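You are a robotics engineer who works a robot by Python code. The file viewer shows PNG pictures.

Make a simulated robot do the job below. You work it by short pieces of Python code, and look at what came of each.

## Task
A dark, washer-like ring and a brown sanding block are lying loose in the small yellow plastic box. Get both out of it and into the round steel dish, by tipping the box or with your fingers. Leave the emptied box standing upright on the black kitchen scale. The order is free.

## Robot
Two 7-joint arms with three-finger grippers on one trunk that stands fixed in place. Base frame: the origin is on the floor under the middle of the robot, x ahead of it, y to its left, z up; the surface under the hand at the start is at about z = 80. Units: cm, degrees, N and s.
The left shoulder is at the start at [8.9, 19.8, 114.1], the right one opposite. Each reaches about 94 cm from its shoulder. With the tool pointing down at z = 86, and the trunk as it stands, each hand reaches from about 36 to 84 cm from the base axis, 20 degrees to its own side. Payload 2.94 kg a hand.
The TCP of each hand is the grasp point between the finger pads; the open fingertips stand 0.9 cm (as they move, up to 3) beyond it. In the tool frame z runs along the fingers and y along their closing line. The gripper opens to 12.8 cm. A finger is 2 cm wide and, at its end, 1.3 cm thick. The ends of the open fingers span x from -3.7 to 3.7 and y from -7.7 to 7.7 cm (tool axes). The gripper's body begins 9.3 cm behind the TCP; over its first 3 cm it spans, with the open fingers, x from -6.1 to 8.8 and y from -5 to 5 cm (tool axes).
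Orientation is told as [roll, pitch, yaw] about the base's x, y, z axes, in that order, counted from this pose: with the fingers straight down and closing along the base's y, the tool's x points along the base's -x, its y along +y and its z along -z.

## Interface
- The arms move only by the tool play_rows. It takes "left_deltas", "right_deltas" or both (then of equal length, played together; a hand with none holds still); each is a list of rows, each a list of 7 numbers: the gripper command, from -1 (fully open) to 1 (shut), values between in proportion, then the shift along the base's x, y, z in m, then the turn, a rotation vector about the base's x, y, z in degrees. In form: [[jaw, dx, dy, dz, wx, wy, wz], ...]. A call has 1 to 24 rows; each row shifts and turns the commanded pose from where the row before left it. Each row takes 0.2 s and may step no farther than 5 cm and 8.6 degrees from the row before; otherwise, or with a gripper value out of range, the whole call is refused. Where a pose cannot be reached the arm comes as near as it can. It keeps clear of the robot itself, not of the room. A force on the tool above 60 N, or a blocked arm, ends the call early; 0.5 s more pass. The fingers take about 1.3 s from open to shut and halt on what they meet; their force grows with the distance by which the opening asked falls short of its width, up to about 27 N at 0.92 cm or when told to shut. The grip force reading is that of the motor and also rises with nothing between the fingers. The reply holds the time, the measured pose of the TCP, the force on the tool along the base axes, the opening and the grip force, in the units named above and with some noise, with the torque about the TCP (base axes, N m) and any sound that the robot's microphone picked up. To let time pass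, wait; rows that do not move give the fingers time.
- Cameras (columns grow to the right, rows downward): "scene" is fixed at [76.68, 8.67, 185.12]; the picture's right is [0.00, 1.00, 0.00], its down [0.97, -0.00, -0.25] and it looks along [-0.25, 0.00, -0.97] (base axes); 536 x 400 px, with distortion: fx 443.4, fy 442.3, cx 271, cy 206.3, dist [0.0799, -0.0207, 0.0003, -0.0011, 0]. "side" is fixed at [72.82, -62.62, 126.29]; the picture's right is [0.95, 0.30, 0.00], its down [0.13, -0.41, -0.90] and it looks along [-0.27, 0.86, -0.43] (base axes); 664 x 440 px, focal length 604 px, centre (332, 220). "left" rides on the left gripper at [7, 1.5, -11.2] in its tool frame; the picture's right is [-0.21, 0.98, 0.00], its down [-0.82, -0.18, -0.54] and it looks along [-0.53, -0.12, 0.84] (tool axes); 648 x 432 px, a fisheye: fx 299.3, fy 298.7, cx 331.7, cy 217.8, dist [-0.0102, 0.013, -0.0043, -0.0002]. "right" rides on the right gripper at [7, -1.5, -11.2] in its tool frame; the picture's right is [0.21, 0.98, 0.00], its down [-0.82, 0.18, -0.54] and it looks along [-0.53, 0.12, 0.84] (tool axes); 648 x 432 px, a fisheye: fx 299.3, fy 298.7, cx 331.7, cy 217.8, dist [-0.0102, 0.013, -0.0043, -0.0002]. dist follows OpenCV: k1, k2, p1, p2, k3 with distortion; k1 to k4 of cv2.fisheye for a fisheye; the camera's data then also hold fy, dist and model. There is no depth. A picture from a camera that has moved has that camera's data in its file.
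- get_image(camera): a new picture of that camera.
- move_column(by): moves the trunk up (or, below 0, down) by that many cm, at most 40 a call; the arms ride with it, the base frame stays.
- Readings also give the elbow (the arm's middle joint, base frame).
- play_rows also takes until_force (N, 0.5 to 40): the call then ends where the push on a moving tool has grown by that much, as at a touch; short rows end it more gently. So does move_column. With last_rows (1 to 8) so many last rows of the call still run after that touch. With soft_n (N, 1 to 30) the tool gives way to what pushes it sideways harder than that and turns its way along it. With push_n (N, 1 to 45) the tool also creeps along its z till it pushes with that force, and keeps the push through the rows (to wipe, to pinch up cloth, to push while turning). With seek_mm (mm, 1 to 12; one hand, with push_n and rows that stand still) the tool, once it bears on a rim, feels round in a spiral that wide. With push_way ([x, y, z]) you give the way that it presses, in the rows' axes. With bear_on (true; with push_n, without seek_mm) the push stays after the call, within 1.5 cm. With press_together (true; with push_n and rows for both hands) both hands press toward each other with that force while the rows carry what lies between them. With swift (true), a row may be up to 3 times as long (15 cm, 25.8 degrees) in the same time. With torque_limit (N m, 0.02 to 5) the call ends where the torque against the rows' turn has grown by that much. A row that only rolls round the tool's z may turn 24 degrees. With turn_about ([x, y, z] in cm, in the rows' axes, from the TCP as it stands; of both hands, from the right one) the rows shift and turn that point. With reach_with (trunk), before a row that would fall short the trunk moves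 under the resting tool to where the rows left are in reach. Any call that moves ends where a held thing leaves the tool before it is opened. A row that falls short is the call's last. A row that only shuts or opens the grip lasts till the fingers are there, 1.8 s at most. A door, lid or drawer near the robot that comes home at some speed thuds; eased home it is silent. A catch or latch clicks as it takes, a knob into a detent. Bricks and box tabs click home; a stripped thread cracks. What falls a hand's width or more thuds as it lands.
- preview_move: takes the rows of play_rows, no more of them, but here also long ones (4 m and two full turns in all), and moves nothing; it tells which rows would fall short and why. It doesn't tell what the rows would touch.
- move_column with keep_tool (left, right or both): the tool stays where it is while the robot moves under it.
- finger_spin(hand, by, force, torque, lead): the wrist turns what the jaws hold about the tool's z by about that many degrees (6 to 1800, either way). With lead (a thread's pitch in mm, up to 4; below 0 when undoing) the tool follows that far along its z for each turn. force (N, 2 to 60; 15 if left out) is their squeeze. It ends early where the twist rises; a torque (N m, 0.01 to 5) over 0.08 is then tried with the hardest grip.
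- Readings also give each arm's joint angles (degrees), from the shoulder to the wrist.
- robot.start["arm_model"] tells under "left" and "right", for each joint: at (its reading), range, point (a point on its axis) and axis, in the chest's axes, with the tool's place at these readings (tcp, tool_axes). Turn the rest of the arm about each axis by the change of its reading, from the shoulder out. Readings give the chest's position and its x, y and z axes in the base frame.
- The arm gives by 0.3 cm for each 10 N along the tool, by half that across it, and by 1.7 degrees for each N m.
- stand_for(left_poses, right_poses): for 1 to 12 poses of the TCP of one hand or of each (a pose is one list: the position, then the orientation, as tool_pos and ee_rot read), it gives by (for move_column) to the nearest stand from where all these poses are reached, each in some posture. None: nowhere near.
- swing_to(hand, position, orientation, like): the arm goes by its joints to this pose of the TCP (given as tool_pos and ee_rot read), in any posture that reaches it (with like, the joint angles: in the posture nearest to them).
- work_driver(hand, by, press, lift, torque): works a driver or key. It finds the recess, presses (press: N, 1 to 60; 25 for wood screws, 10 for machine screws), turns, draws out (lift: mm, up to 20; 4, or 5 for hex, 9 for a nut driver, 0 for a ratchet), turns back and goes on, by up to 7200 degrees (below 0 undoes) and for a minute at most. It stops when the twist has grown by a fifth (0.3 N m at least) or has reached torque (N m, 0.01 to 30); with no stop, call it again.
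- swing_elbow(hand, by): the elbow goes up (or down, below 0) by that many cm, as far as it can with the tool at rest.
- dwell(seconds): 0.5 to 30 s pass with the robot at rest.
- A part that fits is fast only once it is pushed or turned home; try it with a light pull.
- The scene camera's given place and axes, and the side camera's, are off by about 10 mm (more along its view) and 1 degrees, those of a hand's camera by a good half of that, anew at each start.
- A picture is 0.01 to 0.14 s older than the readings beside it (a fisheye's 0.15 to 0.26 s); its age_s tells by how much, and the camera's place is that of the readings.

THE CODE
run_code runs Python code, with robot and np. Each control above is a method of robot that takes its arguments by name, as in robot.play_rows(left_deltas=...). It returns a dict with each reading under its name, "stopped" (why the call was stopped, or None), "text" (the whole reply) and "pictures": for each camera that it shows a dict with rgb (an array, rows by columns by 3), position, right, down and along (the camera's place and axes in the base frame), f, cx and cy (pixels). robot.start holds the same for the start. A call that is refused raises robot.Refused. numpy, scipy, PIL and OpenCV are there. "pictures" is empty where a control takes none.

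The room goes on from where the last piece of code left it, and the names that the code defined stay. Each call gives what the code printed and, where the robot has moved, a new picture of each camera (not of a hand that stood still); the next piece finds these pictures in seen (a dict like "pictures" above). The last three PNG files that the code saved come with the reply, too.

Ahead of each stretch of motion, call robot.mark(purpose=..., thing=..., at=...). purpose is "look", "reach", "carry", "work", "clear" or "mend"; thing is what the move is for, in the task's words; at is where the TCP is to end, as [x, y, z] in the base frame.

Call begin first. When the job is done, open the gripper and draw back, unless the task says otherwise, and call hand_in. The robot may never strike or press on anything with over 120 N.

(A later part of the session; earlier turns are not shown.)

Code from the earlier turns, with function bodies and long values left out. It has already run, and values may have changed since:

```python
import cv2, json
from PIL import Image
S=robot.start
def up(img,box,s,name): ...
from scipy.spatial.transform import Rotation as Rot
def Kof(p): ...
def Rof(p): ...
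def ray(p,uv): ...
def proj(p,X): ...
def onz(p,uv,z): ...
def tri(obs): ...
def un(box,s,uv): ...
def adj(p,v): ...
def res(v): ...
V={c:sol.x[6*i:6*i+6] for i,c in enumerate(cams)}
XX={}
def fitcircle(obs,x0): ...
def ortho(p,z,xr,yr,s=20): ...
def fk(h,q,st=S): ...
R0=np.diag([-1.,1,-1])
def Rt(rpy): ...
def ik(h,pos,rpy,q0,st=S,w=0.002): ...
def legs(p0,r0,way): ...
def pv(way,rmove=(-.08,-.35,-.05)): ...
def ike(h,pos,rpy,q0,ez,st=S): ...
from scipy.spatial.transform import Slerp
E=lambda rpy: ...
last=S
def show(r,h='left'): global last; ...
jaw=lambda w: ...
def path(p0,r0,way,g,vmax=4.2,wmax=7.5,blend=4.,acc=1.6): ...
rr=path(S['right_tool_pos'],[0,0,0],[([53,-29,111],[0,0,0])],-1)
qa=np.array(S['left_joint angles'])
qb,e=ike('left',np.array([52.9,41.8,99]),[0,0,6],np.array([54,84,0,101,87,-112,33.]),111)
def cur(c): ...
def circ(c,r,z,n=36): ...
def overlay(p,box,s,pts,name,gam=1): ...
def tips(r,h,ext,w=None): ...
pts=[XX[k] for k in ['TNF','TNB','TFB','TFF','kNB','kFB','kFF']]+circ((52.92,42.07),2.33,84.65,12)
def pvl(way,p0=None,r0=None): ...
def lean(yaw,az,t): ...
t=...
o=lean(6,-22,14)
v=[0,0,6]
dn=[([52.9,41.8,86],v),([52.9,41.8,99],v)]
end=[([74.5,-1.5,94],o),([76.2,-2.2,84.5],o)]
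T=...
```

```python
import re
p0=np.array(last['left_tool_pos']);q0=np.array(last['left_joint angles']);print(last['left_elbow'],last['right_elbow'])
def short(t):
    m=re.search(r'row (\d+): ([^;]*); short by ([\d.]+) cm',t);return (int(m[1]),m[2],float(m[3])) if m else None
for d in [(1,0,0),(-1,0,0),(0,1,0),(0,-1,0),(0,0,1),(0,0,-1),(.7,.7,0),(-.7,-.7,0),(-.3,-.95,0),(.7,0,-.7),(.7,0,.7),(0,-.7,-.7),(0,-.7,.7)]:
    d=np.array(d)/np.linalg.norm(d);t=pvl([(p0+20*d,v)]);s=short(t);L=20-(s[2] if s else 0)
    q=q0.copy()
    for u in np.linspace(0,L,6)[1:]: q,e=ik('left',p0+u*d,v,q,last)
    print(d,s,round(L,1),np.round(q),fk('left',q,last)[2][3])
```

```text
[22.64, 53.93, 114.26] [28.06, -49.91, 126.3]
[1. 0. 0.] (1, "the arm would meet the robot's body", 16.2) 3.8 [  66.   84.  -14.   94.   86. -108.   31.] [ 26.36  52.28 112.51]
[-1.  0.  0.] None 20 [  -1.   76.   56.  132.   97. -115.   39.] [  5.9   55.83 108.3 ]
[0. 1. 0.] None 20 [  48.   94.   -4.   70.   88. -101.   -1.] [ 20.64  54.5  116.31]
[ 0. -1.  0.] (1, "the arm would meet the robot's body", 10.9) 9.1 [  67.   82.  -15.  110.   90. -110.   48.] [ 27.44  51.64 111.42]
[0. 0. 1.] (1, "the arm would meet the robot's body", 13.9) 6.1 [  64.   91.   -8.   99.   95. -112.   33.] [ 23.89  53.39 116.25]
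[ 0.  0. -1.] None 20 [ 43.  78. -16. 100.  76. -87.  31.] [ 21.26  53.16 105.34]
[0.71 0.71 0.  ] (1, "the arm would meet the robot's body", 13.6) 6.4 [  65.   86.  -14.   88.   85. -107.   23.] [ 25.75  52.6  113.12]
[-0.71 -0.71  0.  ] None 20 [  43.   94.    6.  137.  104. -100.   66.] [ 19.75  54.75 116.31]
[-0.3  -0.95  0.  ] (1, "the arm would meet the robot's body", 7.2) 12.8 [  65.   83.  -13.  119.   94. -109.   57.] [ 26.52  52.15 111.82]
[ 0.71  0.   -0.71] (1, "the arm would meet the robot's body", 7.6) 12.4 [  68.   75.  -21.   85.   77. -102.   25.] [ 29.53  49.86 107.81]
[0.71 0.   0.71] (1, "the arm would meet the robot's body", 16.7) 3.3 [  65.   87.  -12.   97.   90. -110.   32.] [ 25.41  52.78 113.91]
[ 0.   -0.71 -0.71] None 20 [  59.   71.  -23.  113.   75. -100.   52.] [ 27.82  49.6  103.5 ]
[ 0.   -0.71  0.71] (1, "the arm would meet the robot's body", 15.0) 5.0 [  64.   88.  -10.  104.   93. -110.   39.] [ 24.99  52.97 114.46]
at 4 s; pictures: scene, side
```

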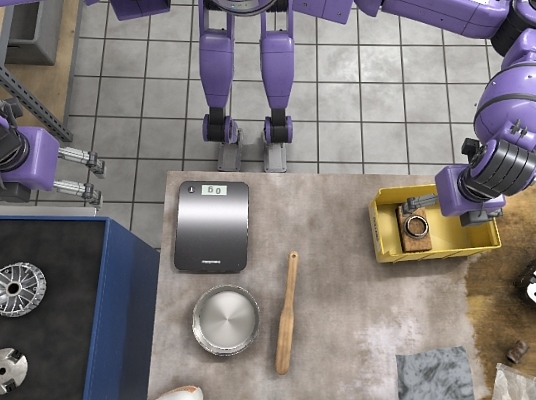

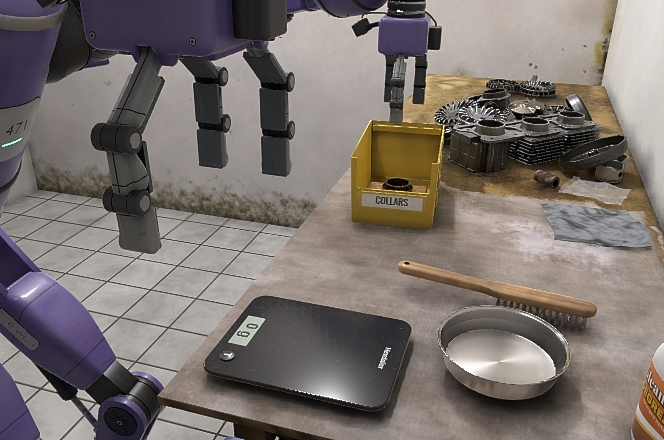

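```python
def q2pose(q):
    p,R,_=fk('left',q,last);return p,list(Rot.from_matrix(R@R0.T).as_euler('xyz',degrees=True))
def simq(way,upto=None):
    q=np.array(last['left_joint angles']);p=np.array(last['left_tool_pos']);R=E(last['left_ee_rot']);out=[]
    for i,(pn,rn) in enumerate(way):
        pn=np.array(pn,float);L=np.linalg.norm(pn-p);f=1
        if upto and upto[0]==i+1: f=max(0,1-upto[2]/L)
        sl=Slerp([0,1],Rot.concatenate([R,E(rn)]))
        for u in np.linspace(0,f,int(L*f/3)+2)[1:]: q,e=ik('left',p+u*(pn-p),sl(u).as_euler('xyz',degrees=True),q,last)
        out.append(np.round(q));p=pn;R=E(rn)
        if upto and upto[0]==i+1: break
    return out
for z in [92,88,84,80,75,70,60]:
  for tgt in [(65,20),(50,5)]:
    w=[([50,42,z],v),([*tgt,z],v)];s=short(pvl(w));print(z,tgt,s,simq(w,s)[-1])
for t in [15,30,45]:
  for az in [0,-45]:
    o=lean(6,az,t);w=[([52.9,41.8,100],o),([72,5,96],o)];s=short(pvl(w));print('lean',t,az,s,simq(w,s)[-1])
w=[([45,70,99],v),([60,60,99],v),([70,45,99],v)];s=short(pvl(w));print(s,simq(w,s))
```

```text
92 (65, 20) (2, "the arm would meet the robot's body", 13.1) [  69.   72.  -21.  103.   79. -107.   45.]
92 (50, 5) (2, "the arm would meet the robot's body", 17.5) [  68.   70.  -23.  121.   82. -109.   65.]
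88 (65, 20) (2, "the arm would meet the robot's body", 11.2) [  68.   68.  -24.  101.   74. -105.   45.]
88 (50, 5) (2, "the arm would meet the robot's body", 14.0) [  68.   63.  -27.  121.   76. -109.   68.]
84 (65, 20) (2, "the arm would meet the robot's body", 9.0) [  68.   63.  -27.   98.   70. -102.   45.]
84 (50, 5) (2, "the arm would meet the robot's body", 10.4) [  67.   57.  -32.  120.   69. -108.   70.]
80 (65, 20) (2, "the arm would meet the robot's body", 6.7) [ 68.  59. -30.  94.  65. -99.  44.]
80 (50, 5) (2, "the arm would meet the robot's body", 4.7) [  68.   47.  -37.  116.   61. -108.   72.]
75 (65, 20) (2, "the arm would meet the robot's body", 4.3) [ 68.  53. -32.  88.  60. -96.  42.]
75 (50, 5) None [  67.   39.  -42.  110.   52. -106.   72.]
70 (65, 20) (2, "the arm would meet the robot's body", 2.0) [ 68.  47. -35.  81.  56. -91.  40.]
70 (50, 5) None [  63.   37.  -42.  106.   47. -102.   68.]
60 (65, 20) None [ 68.  38. -37.  64.  50. -80.  34.]
60 (50, 5) None [ 57.  31. -44.  94.  38. -91.  61.]
lean 15 0 (2, "the arm would meet the robot's body", 29.8) [  64.   74.   -8.  112.   75. -105.   47.]
lean 15 -45 (2, "the arm would meet the robot's body", 28.7) [  63.   73.   -6.  106.   84. -103.   43.]
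lean 30 0 (2, "the arm would meet the robot's body", 16.1) [  73.   56.  -18.  116.   50. -104.   54.]
lean 30 -45 (2, "the arm would meet the robot's body", 19.5) [ 63.  62.  -4. 109.  75. -94.  46.]
lean 45 0 (2, "the arm would meet the robot's body", 16.1) [ 62.  51. -12. 126.  33. -98.  51.]
lean 45 -45 (2, "the arm would meet the robot's body", 9.4) [ 63.  48.  -4. 109.  63. -83.  46.]
(2, "the arm would meet the robot's body", 4.1) [array([  20.,   92.,   28.,   65.,   83., -104.,  -14.]), array([  64.,   84.,   -6.,   61.,   73., -109.,   -6.])]
at 4 s; pictures: scene, side
```

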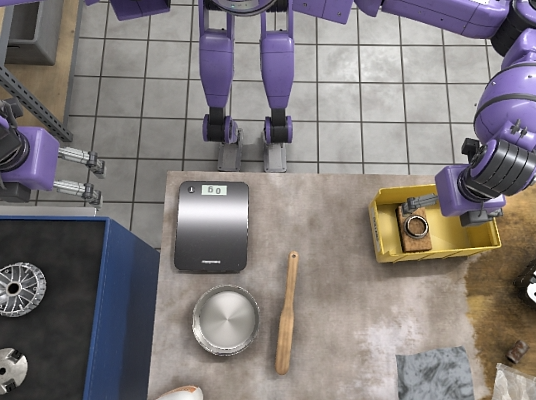

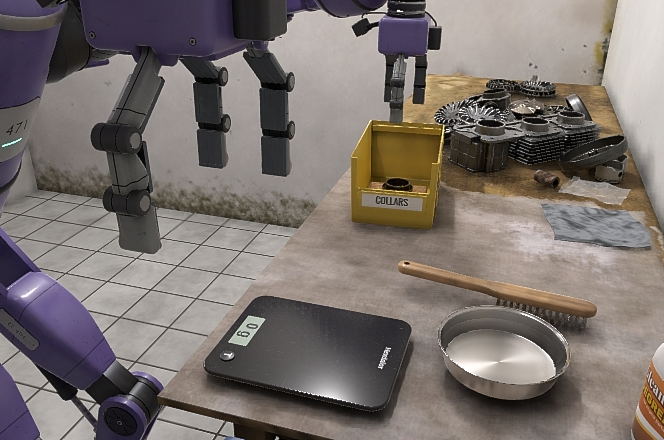

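```python
def pvh(h,way):
    return robot.preview_move(**{h+'_deltas':legs(last[h+'_tool_pos'],last[h+'_ee_rot'],way)})['text']
def simh(h,way,upto=None):
    q=np.array(last[h+'_joint angles']);p=np.array(last[h+'_tool_pos']);R=E(last[h+'_ee_rot']);out=[]
    for i,(pn,rn) in enumerate(way):
        pn=np.array(pn,float);L=max(np.linalg.norm(pn-p),1e-3);f=1
        if upto and upto[0]==i+1: f=max(0,1-upto[2]/L)
        sl=Slerp([0,1],Rot.concatenate([R,E(rn)]))
        for u in np.linspace(0,f,int(L*f/3)+3)[1:]: q,e=ik(h,p+u*(pn-p),sl(u).as_euler('xyz',degrees=True),q,last)
        out.append(np.round(q));p=pn;R=E(rn)
        if upto and upto[0]==i+1: break
    return out
z0=[0,0,0]
for w in [[([53,-29,70],z0)],[([40,-35,60],z0)],[([54,-8,100],z0),([54,-8,85],z0)],[([54,-8,100],z0),([54,-8,55],z0)],[([40,-45,95],z0),([20,-55,85],z0)],
  [([54,-8,100],z0),([54,-8,85],z0),([54,-8,101],z0),([74.5,-1.5,98],lean(15,15,15)),([76,-1,84.5],lean(15,15,15))],
  [([54,-8,100],z0),([54,-8,85],z0),([54,-8,101],z0),([74.5,-1.5,98],lean(15,15,6)),([74.5,-1.5,84.5],lean(15,15,6))],
  [([50,-29,100],lean(0,0,60)),([50,-29,80],lean(0,0,90))]]:
    t=pvh('right',w);s=short(t);print(w[-1][0],t,simh('right',w,s))
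for t in [10,20,30,40]:
    for p in [[74.5,-1.5,85],[54,5.7,92]]:
        print(t,p,robot.stand_for(left_poses=[p+lean(0,-20,t)])['text'])
print(robot.stand_for(left_poses=[[54,5,91,0,0,0]])['text'])
up(seen['scene']['rgb'],(130,0,536,130),3,'a.png')
```

```text
solution.py:74: UserWarning: Gimbal lock detected. Setting third angle to zero since it is not possible to uniquely determine all angles.
[53, -29, 70] every row is in reach [array([  87.,   79.,  -85.,  104., -102.,   59., -130.])]
[40, -35, 60] every row is in reach [array([  73.,   84.,  -94.,  110., -120.,   42., -121.])]
[54, -8, 85] every row is in reach [array([ 119.,   66.,  -72.,  111.,  -80.,   92., -107.]), array([ 107.,   62.,  -80.,  111.,  -94.,   80., -106.])]
[54, -8, 55] every row is in reach [array([ 119.,   66.,  -72.,  111.,  -80.,   92., -107.]), array([  85.,   42.,  -90.,   81., -114.,   57., -113.])]
[20, -55, 85] right hand would fall short: row 2 (row 2: the arm would meet the robot's body; short by 11.4 cm and 0.0 degrees; another posture of the arm reaches the last pose; with reach_with the robot looks for a place from which the rows are in reach) [array([ 104.,  126.,  -84.,  123.,  -77.,   74., -160.]), array([ 116.,  142., -108.,  128.,  -86.,   70., -172.])]
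[76, -1, 84.5] every row is in reach [array([ 119.,   66.,  -72.,  111.,  -80.,   92., -107.]), array([ 107.,   62.,  -80.,  111.,  -94.,   80., -106.]), array([ 120.,   66.,  -72.,  111.,  -79.,   93., -107.]), array([ 120.,   47.,  -75.,   74.,  -95.,   81., -140.]), array([ 111.,   41.,  -79.,   68., -101.,   70., -142.])]
[74.5, -1.5, 84.5] every row is in reach [array([ 119.,   66.,  -72.,  111.,  -80.,   92., -107.]), array([ 107.,   62.,  -80.,  111.,  -94.,   80., -106.]), array([ 120.,   66.,  -72.,  111.,  -79.,   93., -107.]), array([ 122.,   41.,  -76.,   61.,  -89.,   88., -148.]), array([ 112.,   38.,  -79.,   60.,  -94.,   77., -147.])]
[50, -29, 80] right hand would fall short: row 1, 2 (row 1: joint 4 at its end (1 is at the shoulder); short by 4.0 cm and 21.0 degrees; another posture of the arm reaches the last pose; with reach_with the robot looks for a place from which the rows are in reach) [array([ 110.,  117.,  -73.,  144., -109.,   60., -115.])]
10 [74.5, -1.5, 85] by: 0.0
10 [54, 5.7, 92] by: 0.0
20 [74.5, -1.5, 85] by: 0.0
20 [54, 5.7, 92] by: 0.0
30 [74.5, -1.5, 85] by: 0.0
30 [54, 5.7, 92] by: 0.0
40 [74.5, -1.5, 85] by: 0.0
40 [54, 5.7, 92] by: 0.0
by: 0.0
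at 4 s; pictures: scene, side, a.png
```

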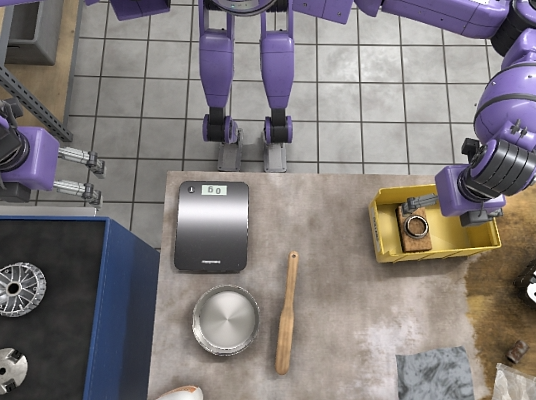

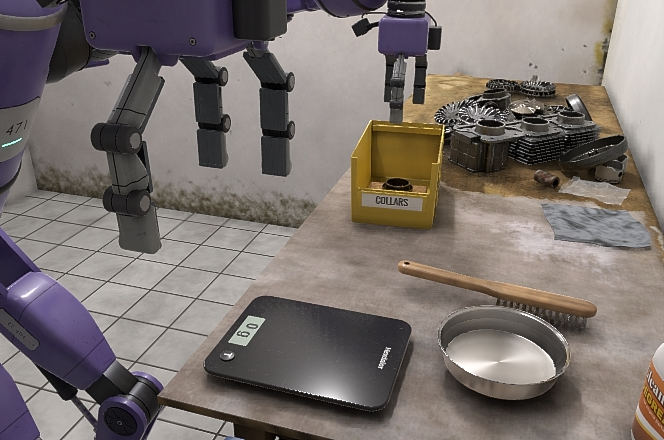

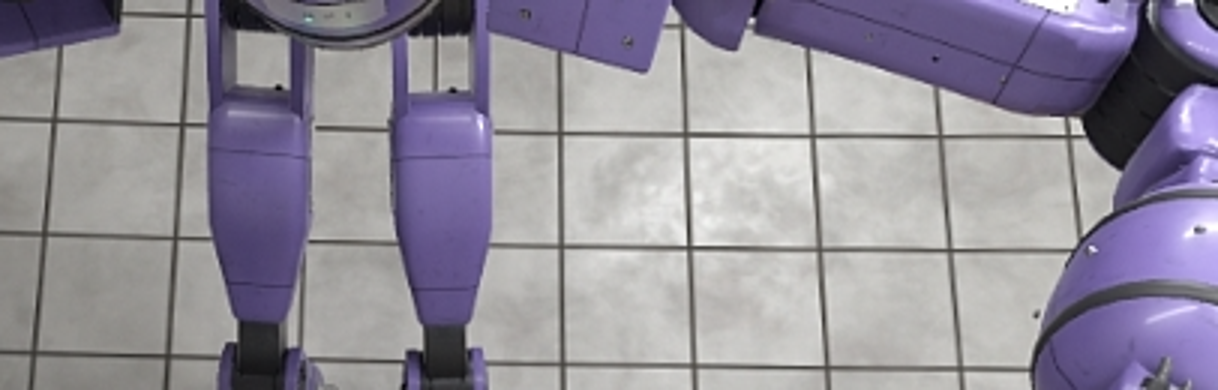

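```python
import warnings; warnings.filterwarnings('ignore')
for w in [[([40,-35,60],z0),([40,-35,45],z0)],[([40,-35,60],z0),([32,-35,45],z0)],[([40,-35,60],z0),([25,-38,38],z0)],[([40,-35,60],z0),([35,-28,40],z0)]]:
    t=pvh('right',w);s=short(t);print(w[-1][0],s,simh('right',w,s)[-1])
# left: the path in the short rows that would really be played
o=lean(6,-22,14)
rows=path(last['left_tool_pos'],last['left_ee_rot'],[([74.5,-1.5,97],o)],-1)
print(len(rows),robot.preview_move(left_deltas=rows)['text'])
for t in [20,30,40]:
  for yaw in [96,-84]:
    o=lean(yaw,96,t)
    w=[([48,10,104],o),([45.8,39,100],o),([45.4,43.4,91],o),([45.4,43.4,98],o),([46.5,-5.8,98],lean(yaw-6,90,t)),([46.5,-5.8,93],lean(yaw-6,90,t))]
    tx=pvh('right',w);s=short(tx);print(t,yaw,s,simh('right',w,s))
```

```text
[40, -35, 45] None [  65.   64.  -96.   83. -121.   31. -124.]
[32, -35, 45] None [  56.   68.  -94.   93. -139.   31. -109.]
[25, -38, 38] None [  46.   62.  -91.   80. -149.   23. -106.]
[35, -28, 40] None [  59.   55.  -93.   82. -137.   34. -109.]
14 left hand would fall short: row 3, 4, 5, 6, 7, 8, 9, 10, 11, 12, 13, 14 (row 3: the arm would meet the robot's body; short by 2.1 cm and 1.0 degrees; the last pose is in reach with the trunk moved by 5.0 cm; with reach_with the robot looks for a place from which the rows are in reach)
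20 96 (1, 'joint 7 at its end (1 is at the shoulder)', 5.7) [array([  99.,   42.,  -33.,  116.,  -90.,  108., -172.])]
20 -84 (2, 'the arm would meet the other arm', 2.2) [array([129.,  54., -77., 113., -72.,  70.,  -9.]), array([136.,  12., -80.,  74., -76.,  67.,  -6.])]
30 96 (1, 'joint 7 at its end (1 is at the shoulder)', 6.9) [array([  93.,   46.,  -28.,  119.,  -90.,  102., -172.])]
30 -84 (4, 'the arm would meet the other arm', 1.0) [array([126.,  60., -76., 116., -70.,  60., -13.]), array([133.,  14., -81.,  78., -77.,  56.,  -5.]), array([127.,   4., -85.,  67., -81.,  51.,  -8.]), array([132.,   6., -82.,  68., -78.,  55.,  -8.])]
40 96 (1, 'joint 7 at its end (1 is at the shoulder)', 8.1) [array([  86.,   48.,  -22.,  122.,  -90.,   97., -172.])]
40 -84 None [array([122.,  64., -77., 119., -67.,  49., -19.]), array([131.,  19., -83.,  85., -78.,  44.,  -4.]), array([125.,   9., -87.,  75., -82.,  38.,  -7.]), array([130.,  11., -83.,  76., -78.,  43.,  -6.]), array([113.,  90., -83., 130., -62.,  43., -37.]), array([109.,  88., -86., 129., -67.,  38., -38.])]
at 4 s; pictures: scene, side
```

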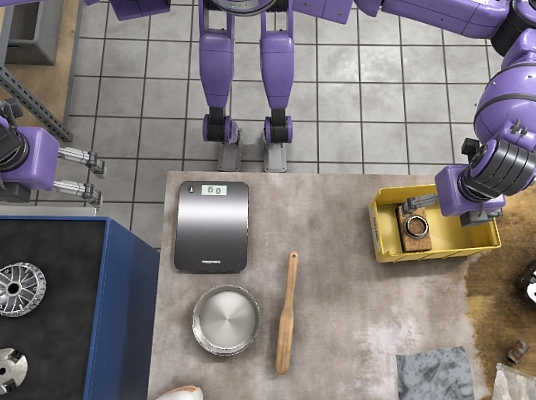

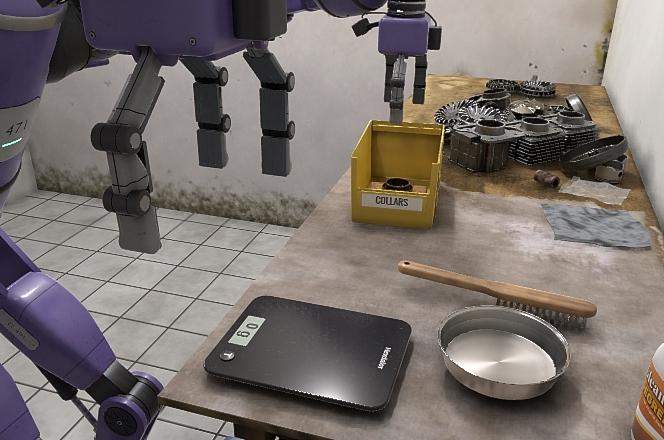

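```python
bc=np.mean([XX[k] for k in ['TNF','TNB','TFB','TFF']],0);print(bc)
by=np.array([-np.sin(np.radians(5.8)),np.cos(np.radians(5.8)),0]);bx=np.array([by[1],-by[0],0])
sc=np.array([54,-5.8,0])
for name,off,yaw,az in [('back',(0,11.4),0,0),('near',(-7.2,0),-90,-90),('near+',(-7.2,5),-90,-90),('near90',(-7.2,0),90,-90),('far',(7.2,0),-90,-90)]:
  for t in [30,45,60]:
    g=bc+bx*off[0]+by*off[1];o=lean(yaw+5.8,az+5.8,t);o2=lean(yaw,az,t);e=sc+[off[0],off[1],0]
    w=[([g[0],g[1],99],o),([g[0],g[1],91],o),([g[0],g[1],96],o),([e[0],e[1],96],o2),([e[0],e[1],93],o2)]
    tx=pvh('left',w);s=short(tx);print(name,t,s,simh('left',w,s)[-1])
```

```text
[52.74 44.11 92.32]
back 30 (4, "the arm would meet the robot's body", 7.3) [  72.   53.  -25.  136.   50. -115.   69.]
back 45 (4, 'joint 4 at its end (1 is at the shoulder)', 22.1) [ 36.  58.  10. 144.  39. -97.  45.]
back 60 (4, 'joint 4 at its end (1 is at the shoulder)', 29.6) [ 20.  38.  28. 144.  31. -79.  21.]
near 30 (4, "the arm would meet the robot's body", 13.3) [  63.   53.  -10.  129.   88. -100.  -18.]
near 45 (4, "the arm would meet the robot's body", 3.7) [ 62.  40. -13. 127.  82. -91. -19.]
near 60 None [ 52.  31. -11. 124.  79. -81. -32.]
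near+ 30 (4, "the arm would meet the robot's body", 8.8) [ 63.  56. -11. 129.  90. -97. -19.]
near+ 45 None [ 59.  45. -16. 126.  83. -84. -23.]
near+ 60 None [ 49.  43. -10. 124.  90. -74. -36.]
near90 30 (4, "the arm would meet the robot's body", 9.1) [ 73.  60. -26. 129.  90. -87. 167.]
near90 45 (4, "the arm would meet the robot's body", 8.1) [ 63.  63. -22. 129.  95. -70. 157.]
near90 60 None [ 62.  56. -33. 125.  91. -52. 151.]
far 30 (4, "the arm would meet the robot's body", 31.6) [  64.   66.   -7.   93.   95. -100.  -54.]
far 45 (4, "the arm would meet the robot's body", 19.4) [ 65.  52.  -5.  97.  94. -94. -47.]
far 60 (4, "the arm would meet the robot's body", 8.9) [ 64.  40.  -6.  97.  94. -84. -47.]
at 4 s; pictures: scene, side
```

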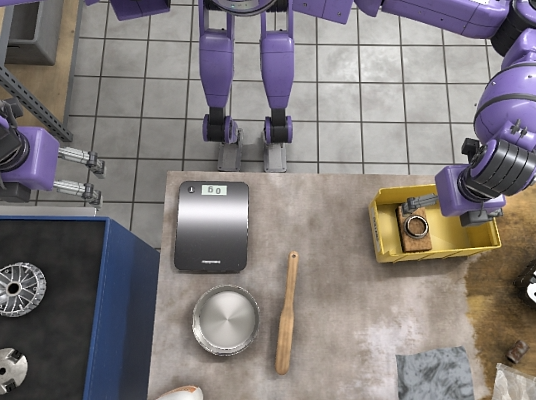

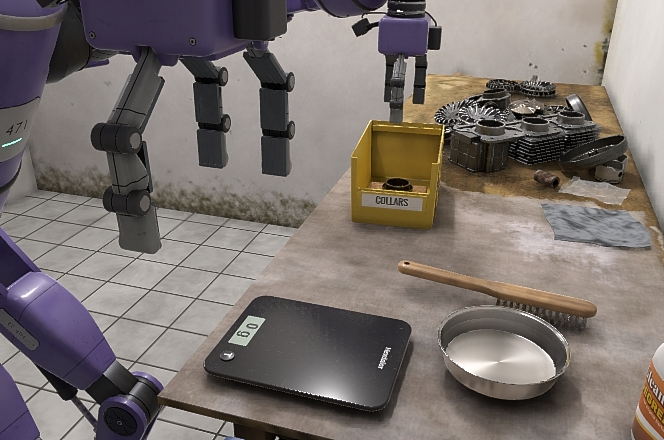

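```python
def q2p(h,q):
    p,R,_=fk(h,q,last);return [float(a) for a in list(p)+list(Rot.from_matrix(R@R0.T).as_euler('xyz',degrees=True))]
for j4 in [8,20]:
  for h in ['left','right']:
    out=[]
    for j1 in range(50,141,5):
        q=[j1,35,-80,j4,80,-60,20] if h=='left' else [j1,35,-80,j4,-80,60,-100]
        out.append((j1,robot.stand_for(**{h+'_poses':[q2p(h,np.array(q,float))]})['by']))
    print(j4,h,out)
```

```text
8 left [(50, -20.0), (55, -20.0), (60, -20.0), (65, -20.0), (70, -20.0), (75, -20.0), (80, -30.0), (85, None), (90, -10.0), (95, -10.0), (100, None), (105, None), (110, None), (115, None), (120, None), (125, None), (130, None), (135, None), (140, None)]
8 right [(50, -20.0), (55, -20.0), (60, -20.0), (65, -20.0), (70, -20.0), (75, -20.0), (80, -30.0), (85, -30.0), (90, -30.0), (95, -30.0), (100, -30.0), (105, -30.0), (110, -20.0), (115, None), (120, None), (125, None), (130, None), (135, None), (140, None)]
20 left [(50, -20.0), (55, -20.0), (60, -20.0), (65, -20.0), (70, -20.0), (75, -20.0), (80, -20.0), (85, None), (90, -30.0), (95, -10.0), (100, None), (105, None), (110, None), (115, None), (120, None), (125, None), (130, None), (135, None), (140, None)]
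20 right [(50, -20.0), (55, -20.0), (60, -20.0), (65, -20.0), (70, -20.0), (75, -20.0), (80, -20.0), (85, -30.0), (90, -30.0), (95, -30.0), (100, -30.0), (105, -30.0), (110, -20.0), (115, None), (120, None), (125, None), (130, None), (135, None), (140, None)]
at 4 s; pictures: scene, side
```

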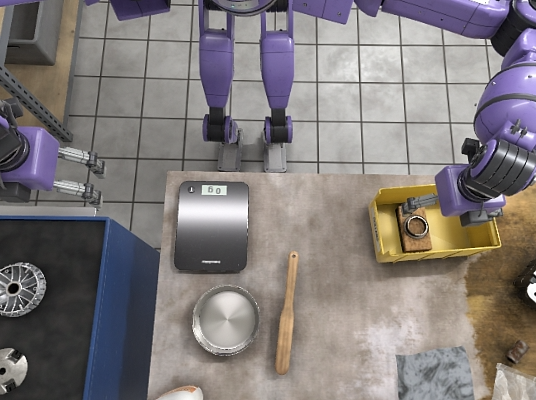

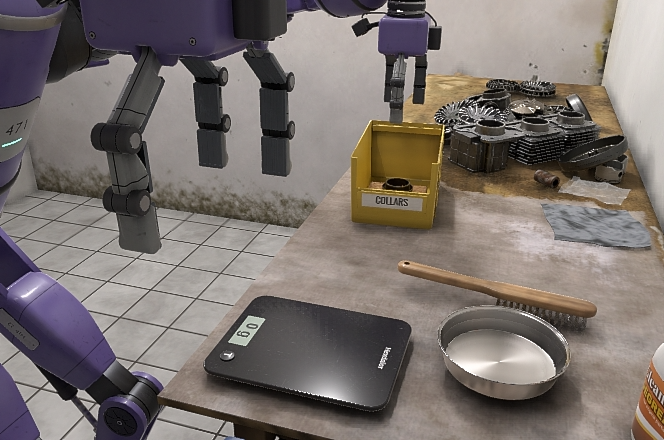

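```python
for j4 in [45,60]:
  for h in ['left','right']:
    out=[]
    for j1 in range(50,151,10):
        q=[j1,35,-90,j4,80,-60,20] if h=='left' else [j1,35,-90,j4,-80,60,-100]
        out.append((j1,robot.stand_for(**{h+'_poses':[q2p(h,np.array(q,float))]})['by']))
    print(j4,h,out)
for j1 in list(range(55,100,5))+list(range(100,151,10)):
    p=q2p('left',np.array([j1,35,-90,14,80,-60,20.]))
    print(j1,pvh('left',[(p[:3],p[3:])])[40:190])
```

```text
45 left [(50, -20.0), (60, -20.0), (70, -20.0), (80, -20.0), (90, None), (100, None), (110, None), (120, None), (130, None), (140, None), (150, None)]
45 right [(50, -20.0), (60, -20.0), (70, -20.0), (80, -20.0), (90, -20.0), (100, -30.0), (110, -20.0), (120, -20.0), (130, None), (140, None), (150, 10.0)]
60 left [(50, 0.0), (60, -10.0), (70, -10.0), (80, -10.0), (90, 0.0), (100, -10.0), (110, -10.0), (120, None), (130, None), (140, None), (150, None)]
60 right [(50, None), (60, -10.0), (70, -10.0), (80, -10.0), (90, -20.0), (100, -20.0), (110, -30.0), (120, -20.0), (130, 0.0), (140, 0.0), (150, 10.0)]
55 
60 
65 
70 
75 : the arm would meet the robot's body; short by 1.6 cm and 1.0 degrees; another posture of the arm reaches the last pose; with reach_with the robot lo
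80 : the arm would meet the robot's body; short by 5.5 cm and 3.0 degrees; another posture of the arm reaches the last pose; with reach_with the robot lo
85 : the arm would meet the robot's body; short by 11.2 cm and 7.0 degrees; another posture of the arm reaches the last pose; with reach_with the robot l
90 : the arm would meet the robot's body; short by 15.3 cm and 10.0 degrees; another posture of the arm reaches the last pose; with reach_with the robot 
95 : the arm would meet the robot's body; short by 20.1 cm and 12.0 degrees; another posture of the arm reaches the last pose; with reach_with the robot 
100 : the arm would meet the robot's body; short by 27.3 cm and 19.0 degrees; another posture of the arm reaches the last pose; with reach_with the robot 
110 : the arm would meet the robot's body; short by 31.9 cm and 25.0 degrees; no clear posture reaches the last pose from here; it does with the tool turn
120 : the arm would meet the robot's body; short by 38.6 cm and 34.0 degrees; no clear posture reaches the last pose from here; it does with the tool turn
130 : the arm would meet the robot's body; short by 44.1 cm and 41.0 degrees; no clear posture reaches the last pose from here; with reach_with the robot 
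140 : the arm would meet the robot's body; short by 50.6 cm and 50.0 degrees; no clear posture reaches the last pose from here; with reach_with the robot 
150 : the arm would meet the robot's body; short by 57.3 cm and 58.0 degrees; no clear posture reaches the last pose from here; with reach_with the robot
at 4 s; pictures: scene, side
```

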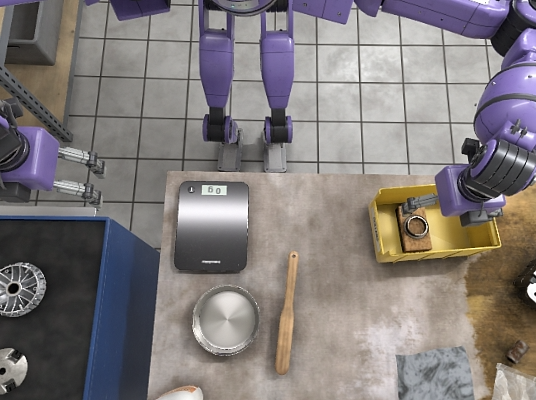

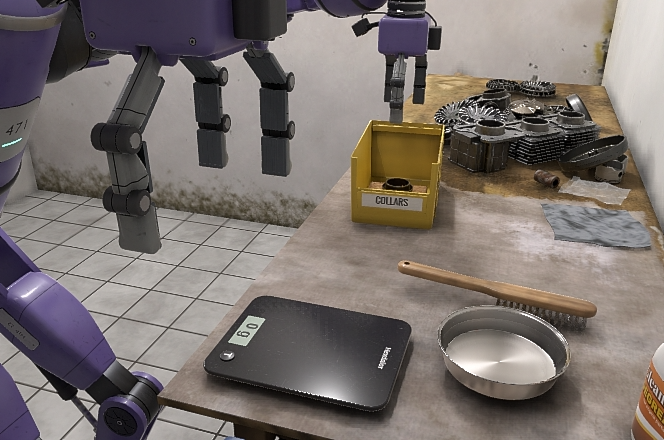

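```python
robot.mark(purpose='reach',thing='small yellow plastic box',at=[45.6,44.2,90.8])
r=robot.move_column(by=12,keep_tool='both');show(r);show(r,'right');print(r['chest axes'],r['trunk travel left (down, up)'])
for name,off,yaw,az in [('back',(0,11.4),0,0),('near',(-7.2,0),-90,-90)]:
  for t in [0,10,20,30]:
    g=bc+bx*off[0]+by*off[1];o=lean(yaw+5.8,az+5.8,t);o2=lean(yaw,az,t);e=sc+[off[0],off[1],0]
    w=[([g[0],g[1],99],o),([g[0],g[1],91],o),([g[0],g[1],97],o),([e[0],e[1],96],o2),([e[0],e[1],92.5],o2),([e[0],e[1]+2,100],o2)]
    tx=pvh('left',w);s=short(tx);print(name,t,s,simh('left',w,s)[-1])
for t in [15,25]:
    o=lean(6,-22,t);print('L dish',t,pvh('left',[([74.5,-1.5,92],o),([75,-1.5,84.5],o)]))
    o=lean(15,15,t);print('R dish',t,pvh('right',[([54,-8,102],z0),([68,-3,101],o),([76,-1,84.5],o)]))
```

```text
t 6.6 stop None pos [52.82, 41.89, 98.9] rot [-0.1, 0.2, 6.0] F [-0.4, -0.1, -0.1] M [-0.02, -0.01, 0.0] w 12.78 g 0.1 q [46.1, 77.1, -20.3, 96.0, 79.4, -95.3, 29.7] chest [3.1, 0.07, 127.72] {}
t 6.6 stop None pos [53.13, -29.25, 110.75] rot [0.0, 0.0, 0.0] F [-0.5, 0.3, 0.3] M [0.01, -0.01, -0.03] w 12.8 g 0.0 q [102.5, 87.1, -76.9, 106.6, -78.4, 86.1, -137.5] chest [3.1, 0.07, 127.72] {}
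[[0.9384, 0.0, -0.3456], [0.0, 1.0, 0.0], [0.3456, 0.0, 0.9384]] [-48.1, 6.6]
back 0 None [  72.   42.  -39.  104.   68. -111.   63.]
back 10 None [  69.   43.  -39.  112.   59. -109.   65.]
back 20 None [  64.   43.  -37.  119.   47. -108.   66.]
back 30 None [  58.   40.  -35.  126.   33. -107.   63.]
near 0 None [  77.   30.  -47.  109.   67. -113.   -8.]
near 10 None [  72.   34.  -42.  113.   68. -106.  -11.]
near 20 None [ 66.  36. -38. 116.  70. -98. -15.]
near 30 None [ 59.  38. -32. 117.  71. -91. -20.]
L dish 15 every row is in reach
R dish 15 every row is in reach
L dish 25 every row is in reach
R dish 25 every row is in reach
at 7 s; pictures: scene, side
```

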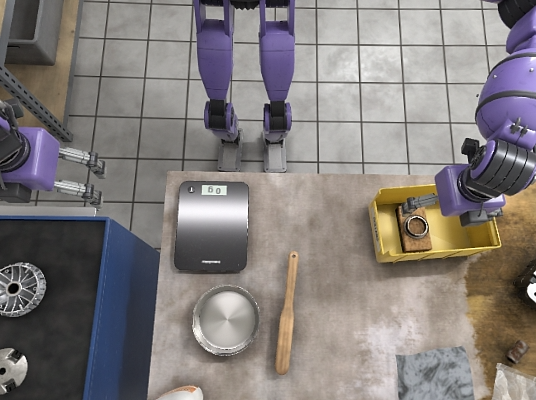

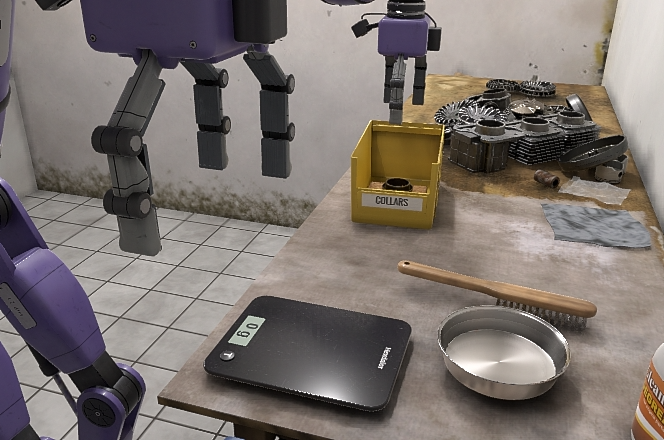

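```python
for t in [12,15,17,20,24]:
    o=lean(6,-22,t);ob=lean(-22,-22,t)
    w=[([52.9,41.8,86],v),([52.9,41.8,99],v),([74,-1.3,92],o),([75.8,-2.0,84.8],o),([74,-1.3,92],o),([52.9,41.8,99],v),([52.9,41.8,84],v),([52.9,41.8,99],v),([74,-1.3,92],ob),([73.7,-1.2,85.8],ob),([72,-1,94],ob),([51.6,55.4,99],v)]
    tx=pvh('left',w);s=short(tx);Z=simh('left',w,s);print(t,tx,Z[min(3,len(Z)-1)],Z[min(9,len(Z)-1)])
    o=lean(43,15,t);ob=lean(15,15,t)
    w=[([54,-8,102],z0),([54,-8,88],z0),([54,-8,101],z0),([68,-3,100],o),([75.9,-1.1,84.8],o),([68,-3,100],o),([54,-8,101],z0),([54,-8,86],z0),([54,-8,101],z0),([68,-3,100],ob),([73.7,-1.7,85.8],ob)]
    tx=pvh('right',w);s=short(tx);Z=simh('right',w,s);print('  R',tx,Z[min(4,len(Z)-1)])
```

```text
12 every row is in reach [ 88.  12. -45.  28.  52. -70.  36.] [ 83.  19. -48.  45.  53. -75.  16.]
  R right hand would fall short: row 5, 6 (row 5: joint 7 at its end (1 is at the shoulder); short by 7.7 cm and 0.0 degrees; another posture of the arm reaches the last pose; with reach_with the robot looks for a place from which the rows are in reach) [ 102.   35.  -93.   62.  -90.   61. -172.]
15 every row is in reach [ 84.  15. -45.  37.  50. -69.  40.] [ 81.  21. -48.  51.  51. -73.  18.]
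  R right hand would fall short: row 5 (row 5: joint 7 at its end (1 is at the shoulder); short by 4.6 cm and 0.0 degrees; another posture of the arm reaches the last pose; with reach_with the robot looks for a place from which the rows are in reach) [ 102.   33.  -96.   58.  -90.   54. -172.]
17 every row is in reach [ 82.  16. -45.  41.  48. -69.  42.] [ 80.  22. -48.  54.  50. -72.  20.]
  R right hand would fall short: row 5 (row 5: joint 7 at its end (1 is at the shoulder); short by 2.6 cm and 0.0 degrees; another posture of the arm reaches the last pose; with reach_with the robot looks for a place from which the rows are in reach) [ 101.   31.  -99.   56.  -90.   50. -172.]
20 every row is in reach [ 80.  18. -45.  47.  46. -67.  44.] [ 78.  23. -48.  58.  48. -70.  22.]
  R every row is in reach [ 100.   28. -101.   52.  -90.   45. -172.]
24 every row is in reach [ 77.  20. -45.  53.  43. -65.  47.] [ 75.  25. -48.  63.  45. -68.  24.]
  R every row is in reach [  93.   31.  -87.   57. -108.   49. -168.]
at 7 s; pictures: scene, side
```

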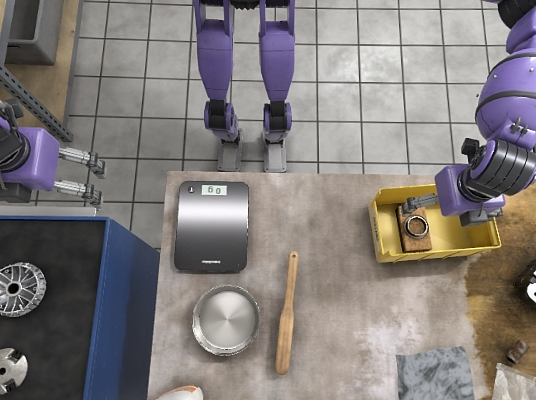

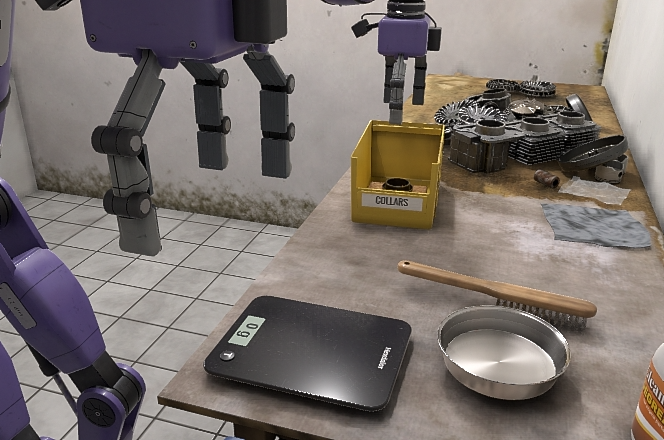

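```python
cmd=[np.array([52.9,41.8,99.]),[0,0,6]]
def go(way,g,tail=0,kw={},frm=None,**k):
    global cmd
    p0,r0=frm if frm else cmd
    rows=path(p0,r0,way,g,**k);rows+= [[rows[-1][0],0,0,0,0,0,0]]*tail
    assert len(rows)<=24,len(rows)
    t=robot.preview_move(left_deltas=rows)['text']
    assert 'every row' in t,t
    r=robot.play_rows(left_deltas=rows,**kw);print(len(rows),'rows');show(r)
    cmd=[np.array(way[-1][0],float),way[-1][1]] if not r['stopped'] else [np.array(r['left_tool_pos']),r['left_ee_rot']]
    return r
robot.mark(purpose='reach',thing='dark washer-like ring',at=[53.1,41.7,86.2])
r=go([([53.1,41.7,86.2],v)],jaw(7.8),vmax=2.6,acc=1.0)
```

```text
8 rows
t 8.7 stop None pos [53.2, 41.68, 86.1] rot [0.1, -0.2, 6.0] F [-0.2, -0.6, -0.1] M [0.02, 0.02, 0.0] w 7.8 g 0.0 q [41.6, 68.2, -26.3, 89.1, 69.3, -84.7, 26.7] chest [3.1, 0.07, 127.72] {"left joints allow a turn about the tool's z of": [200.0, -170.0]}
at 9 s; pictures: scene, left, side
```

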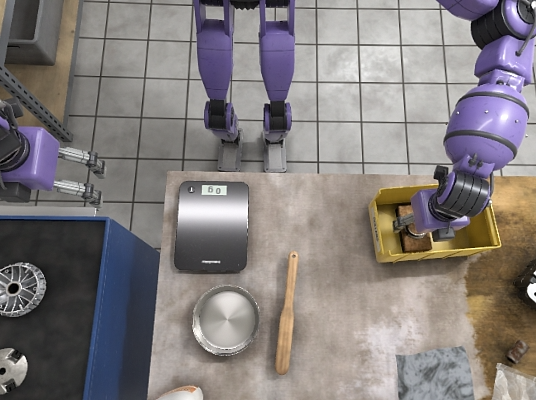

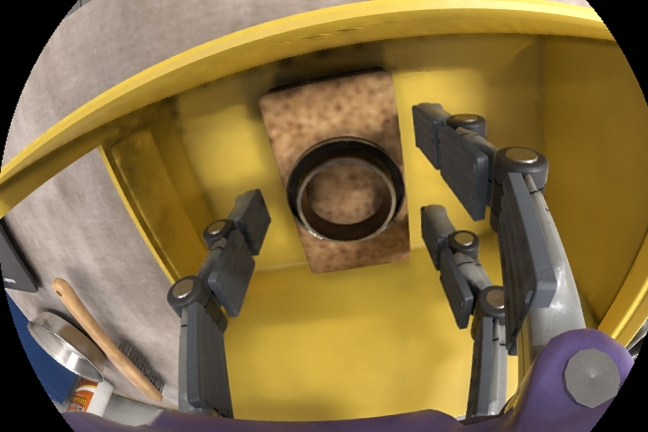

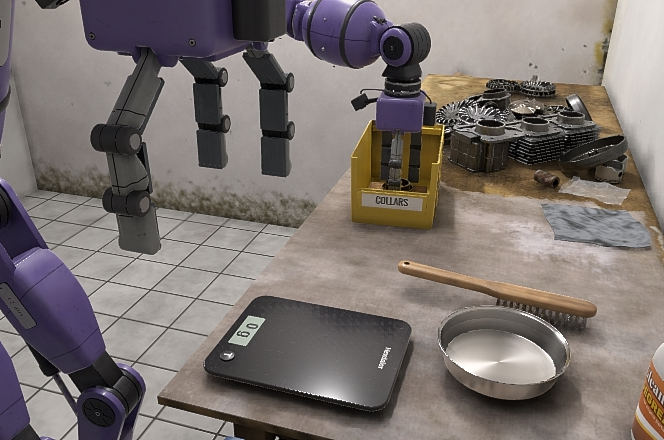

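```python
H2={c:seen[c] for c in seen};r2=last
overlay(cur('left'),(200,55,500,295),4,[XX[k] for k in ['kNB','kFB','kFF']]+circ((52.92,42.07),2.33,84.65,12)+tips(last,'left',2.6),'a.png',.7)
overlay(cur('side'),(365,150,435,210),12,tips(last,'left',2.6),'b.png',.6)
overlay(cur('left'),(0,260,180,420),6,circ((74.54,-1.52),7.5,84.11,24)+[XX['hole']],'c.png',.9)
```

```text
at 9 s; pictures: a.png, b.png, c.png
```

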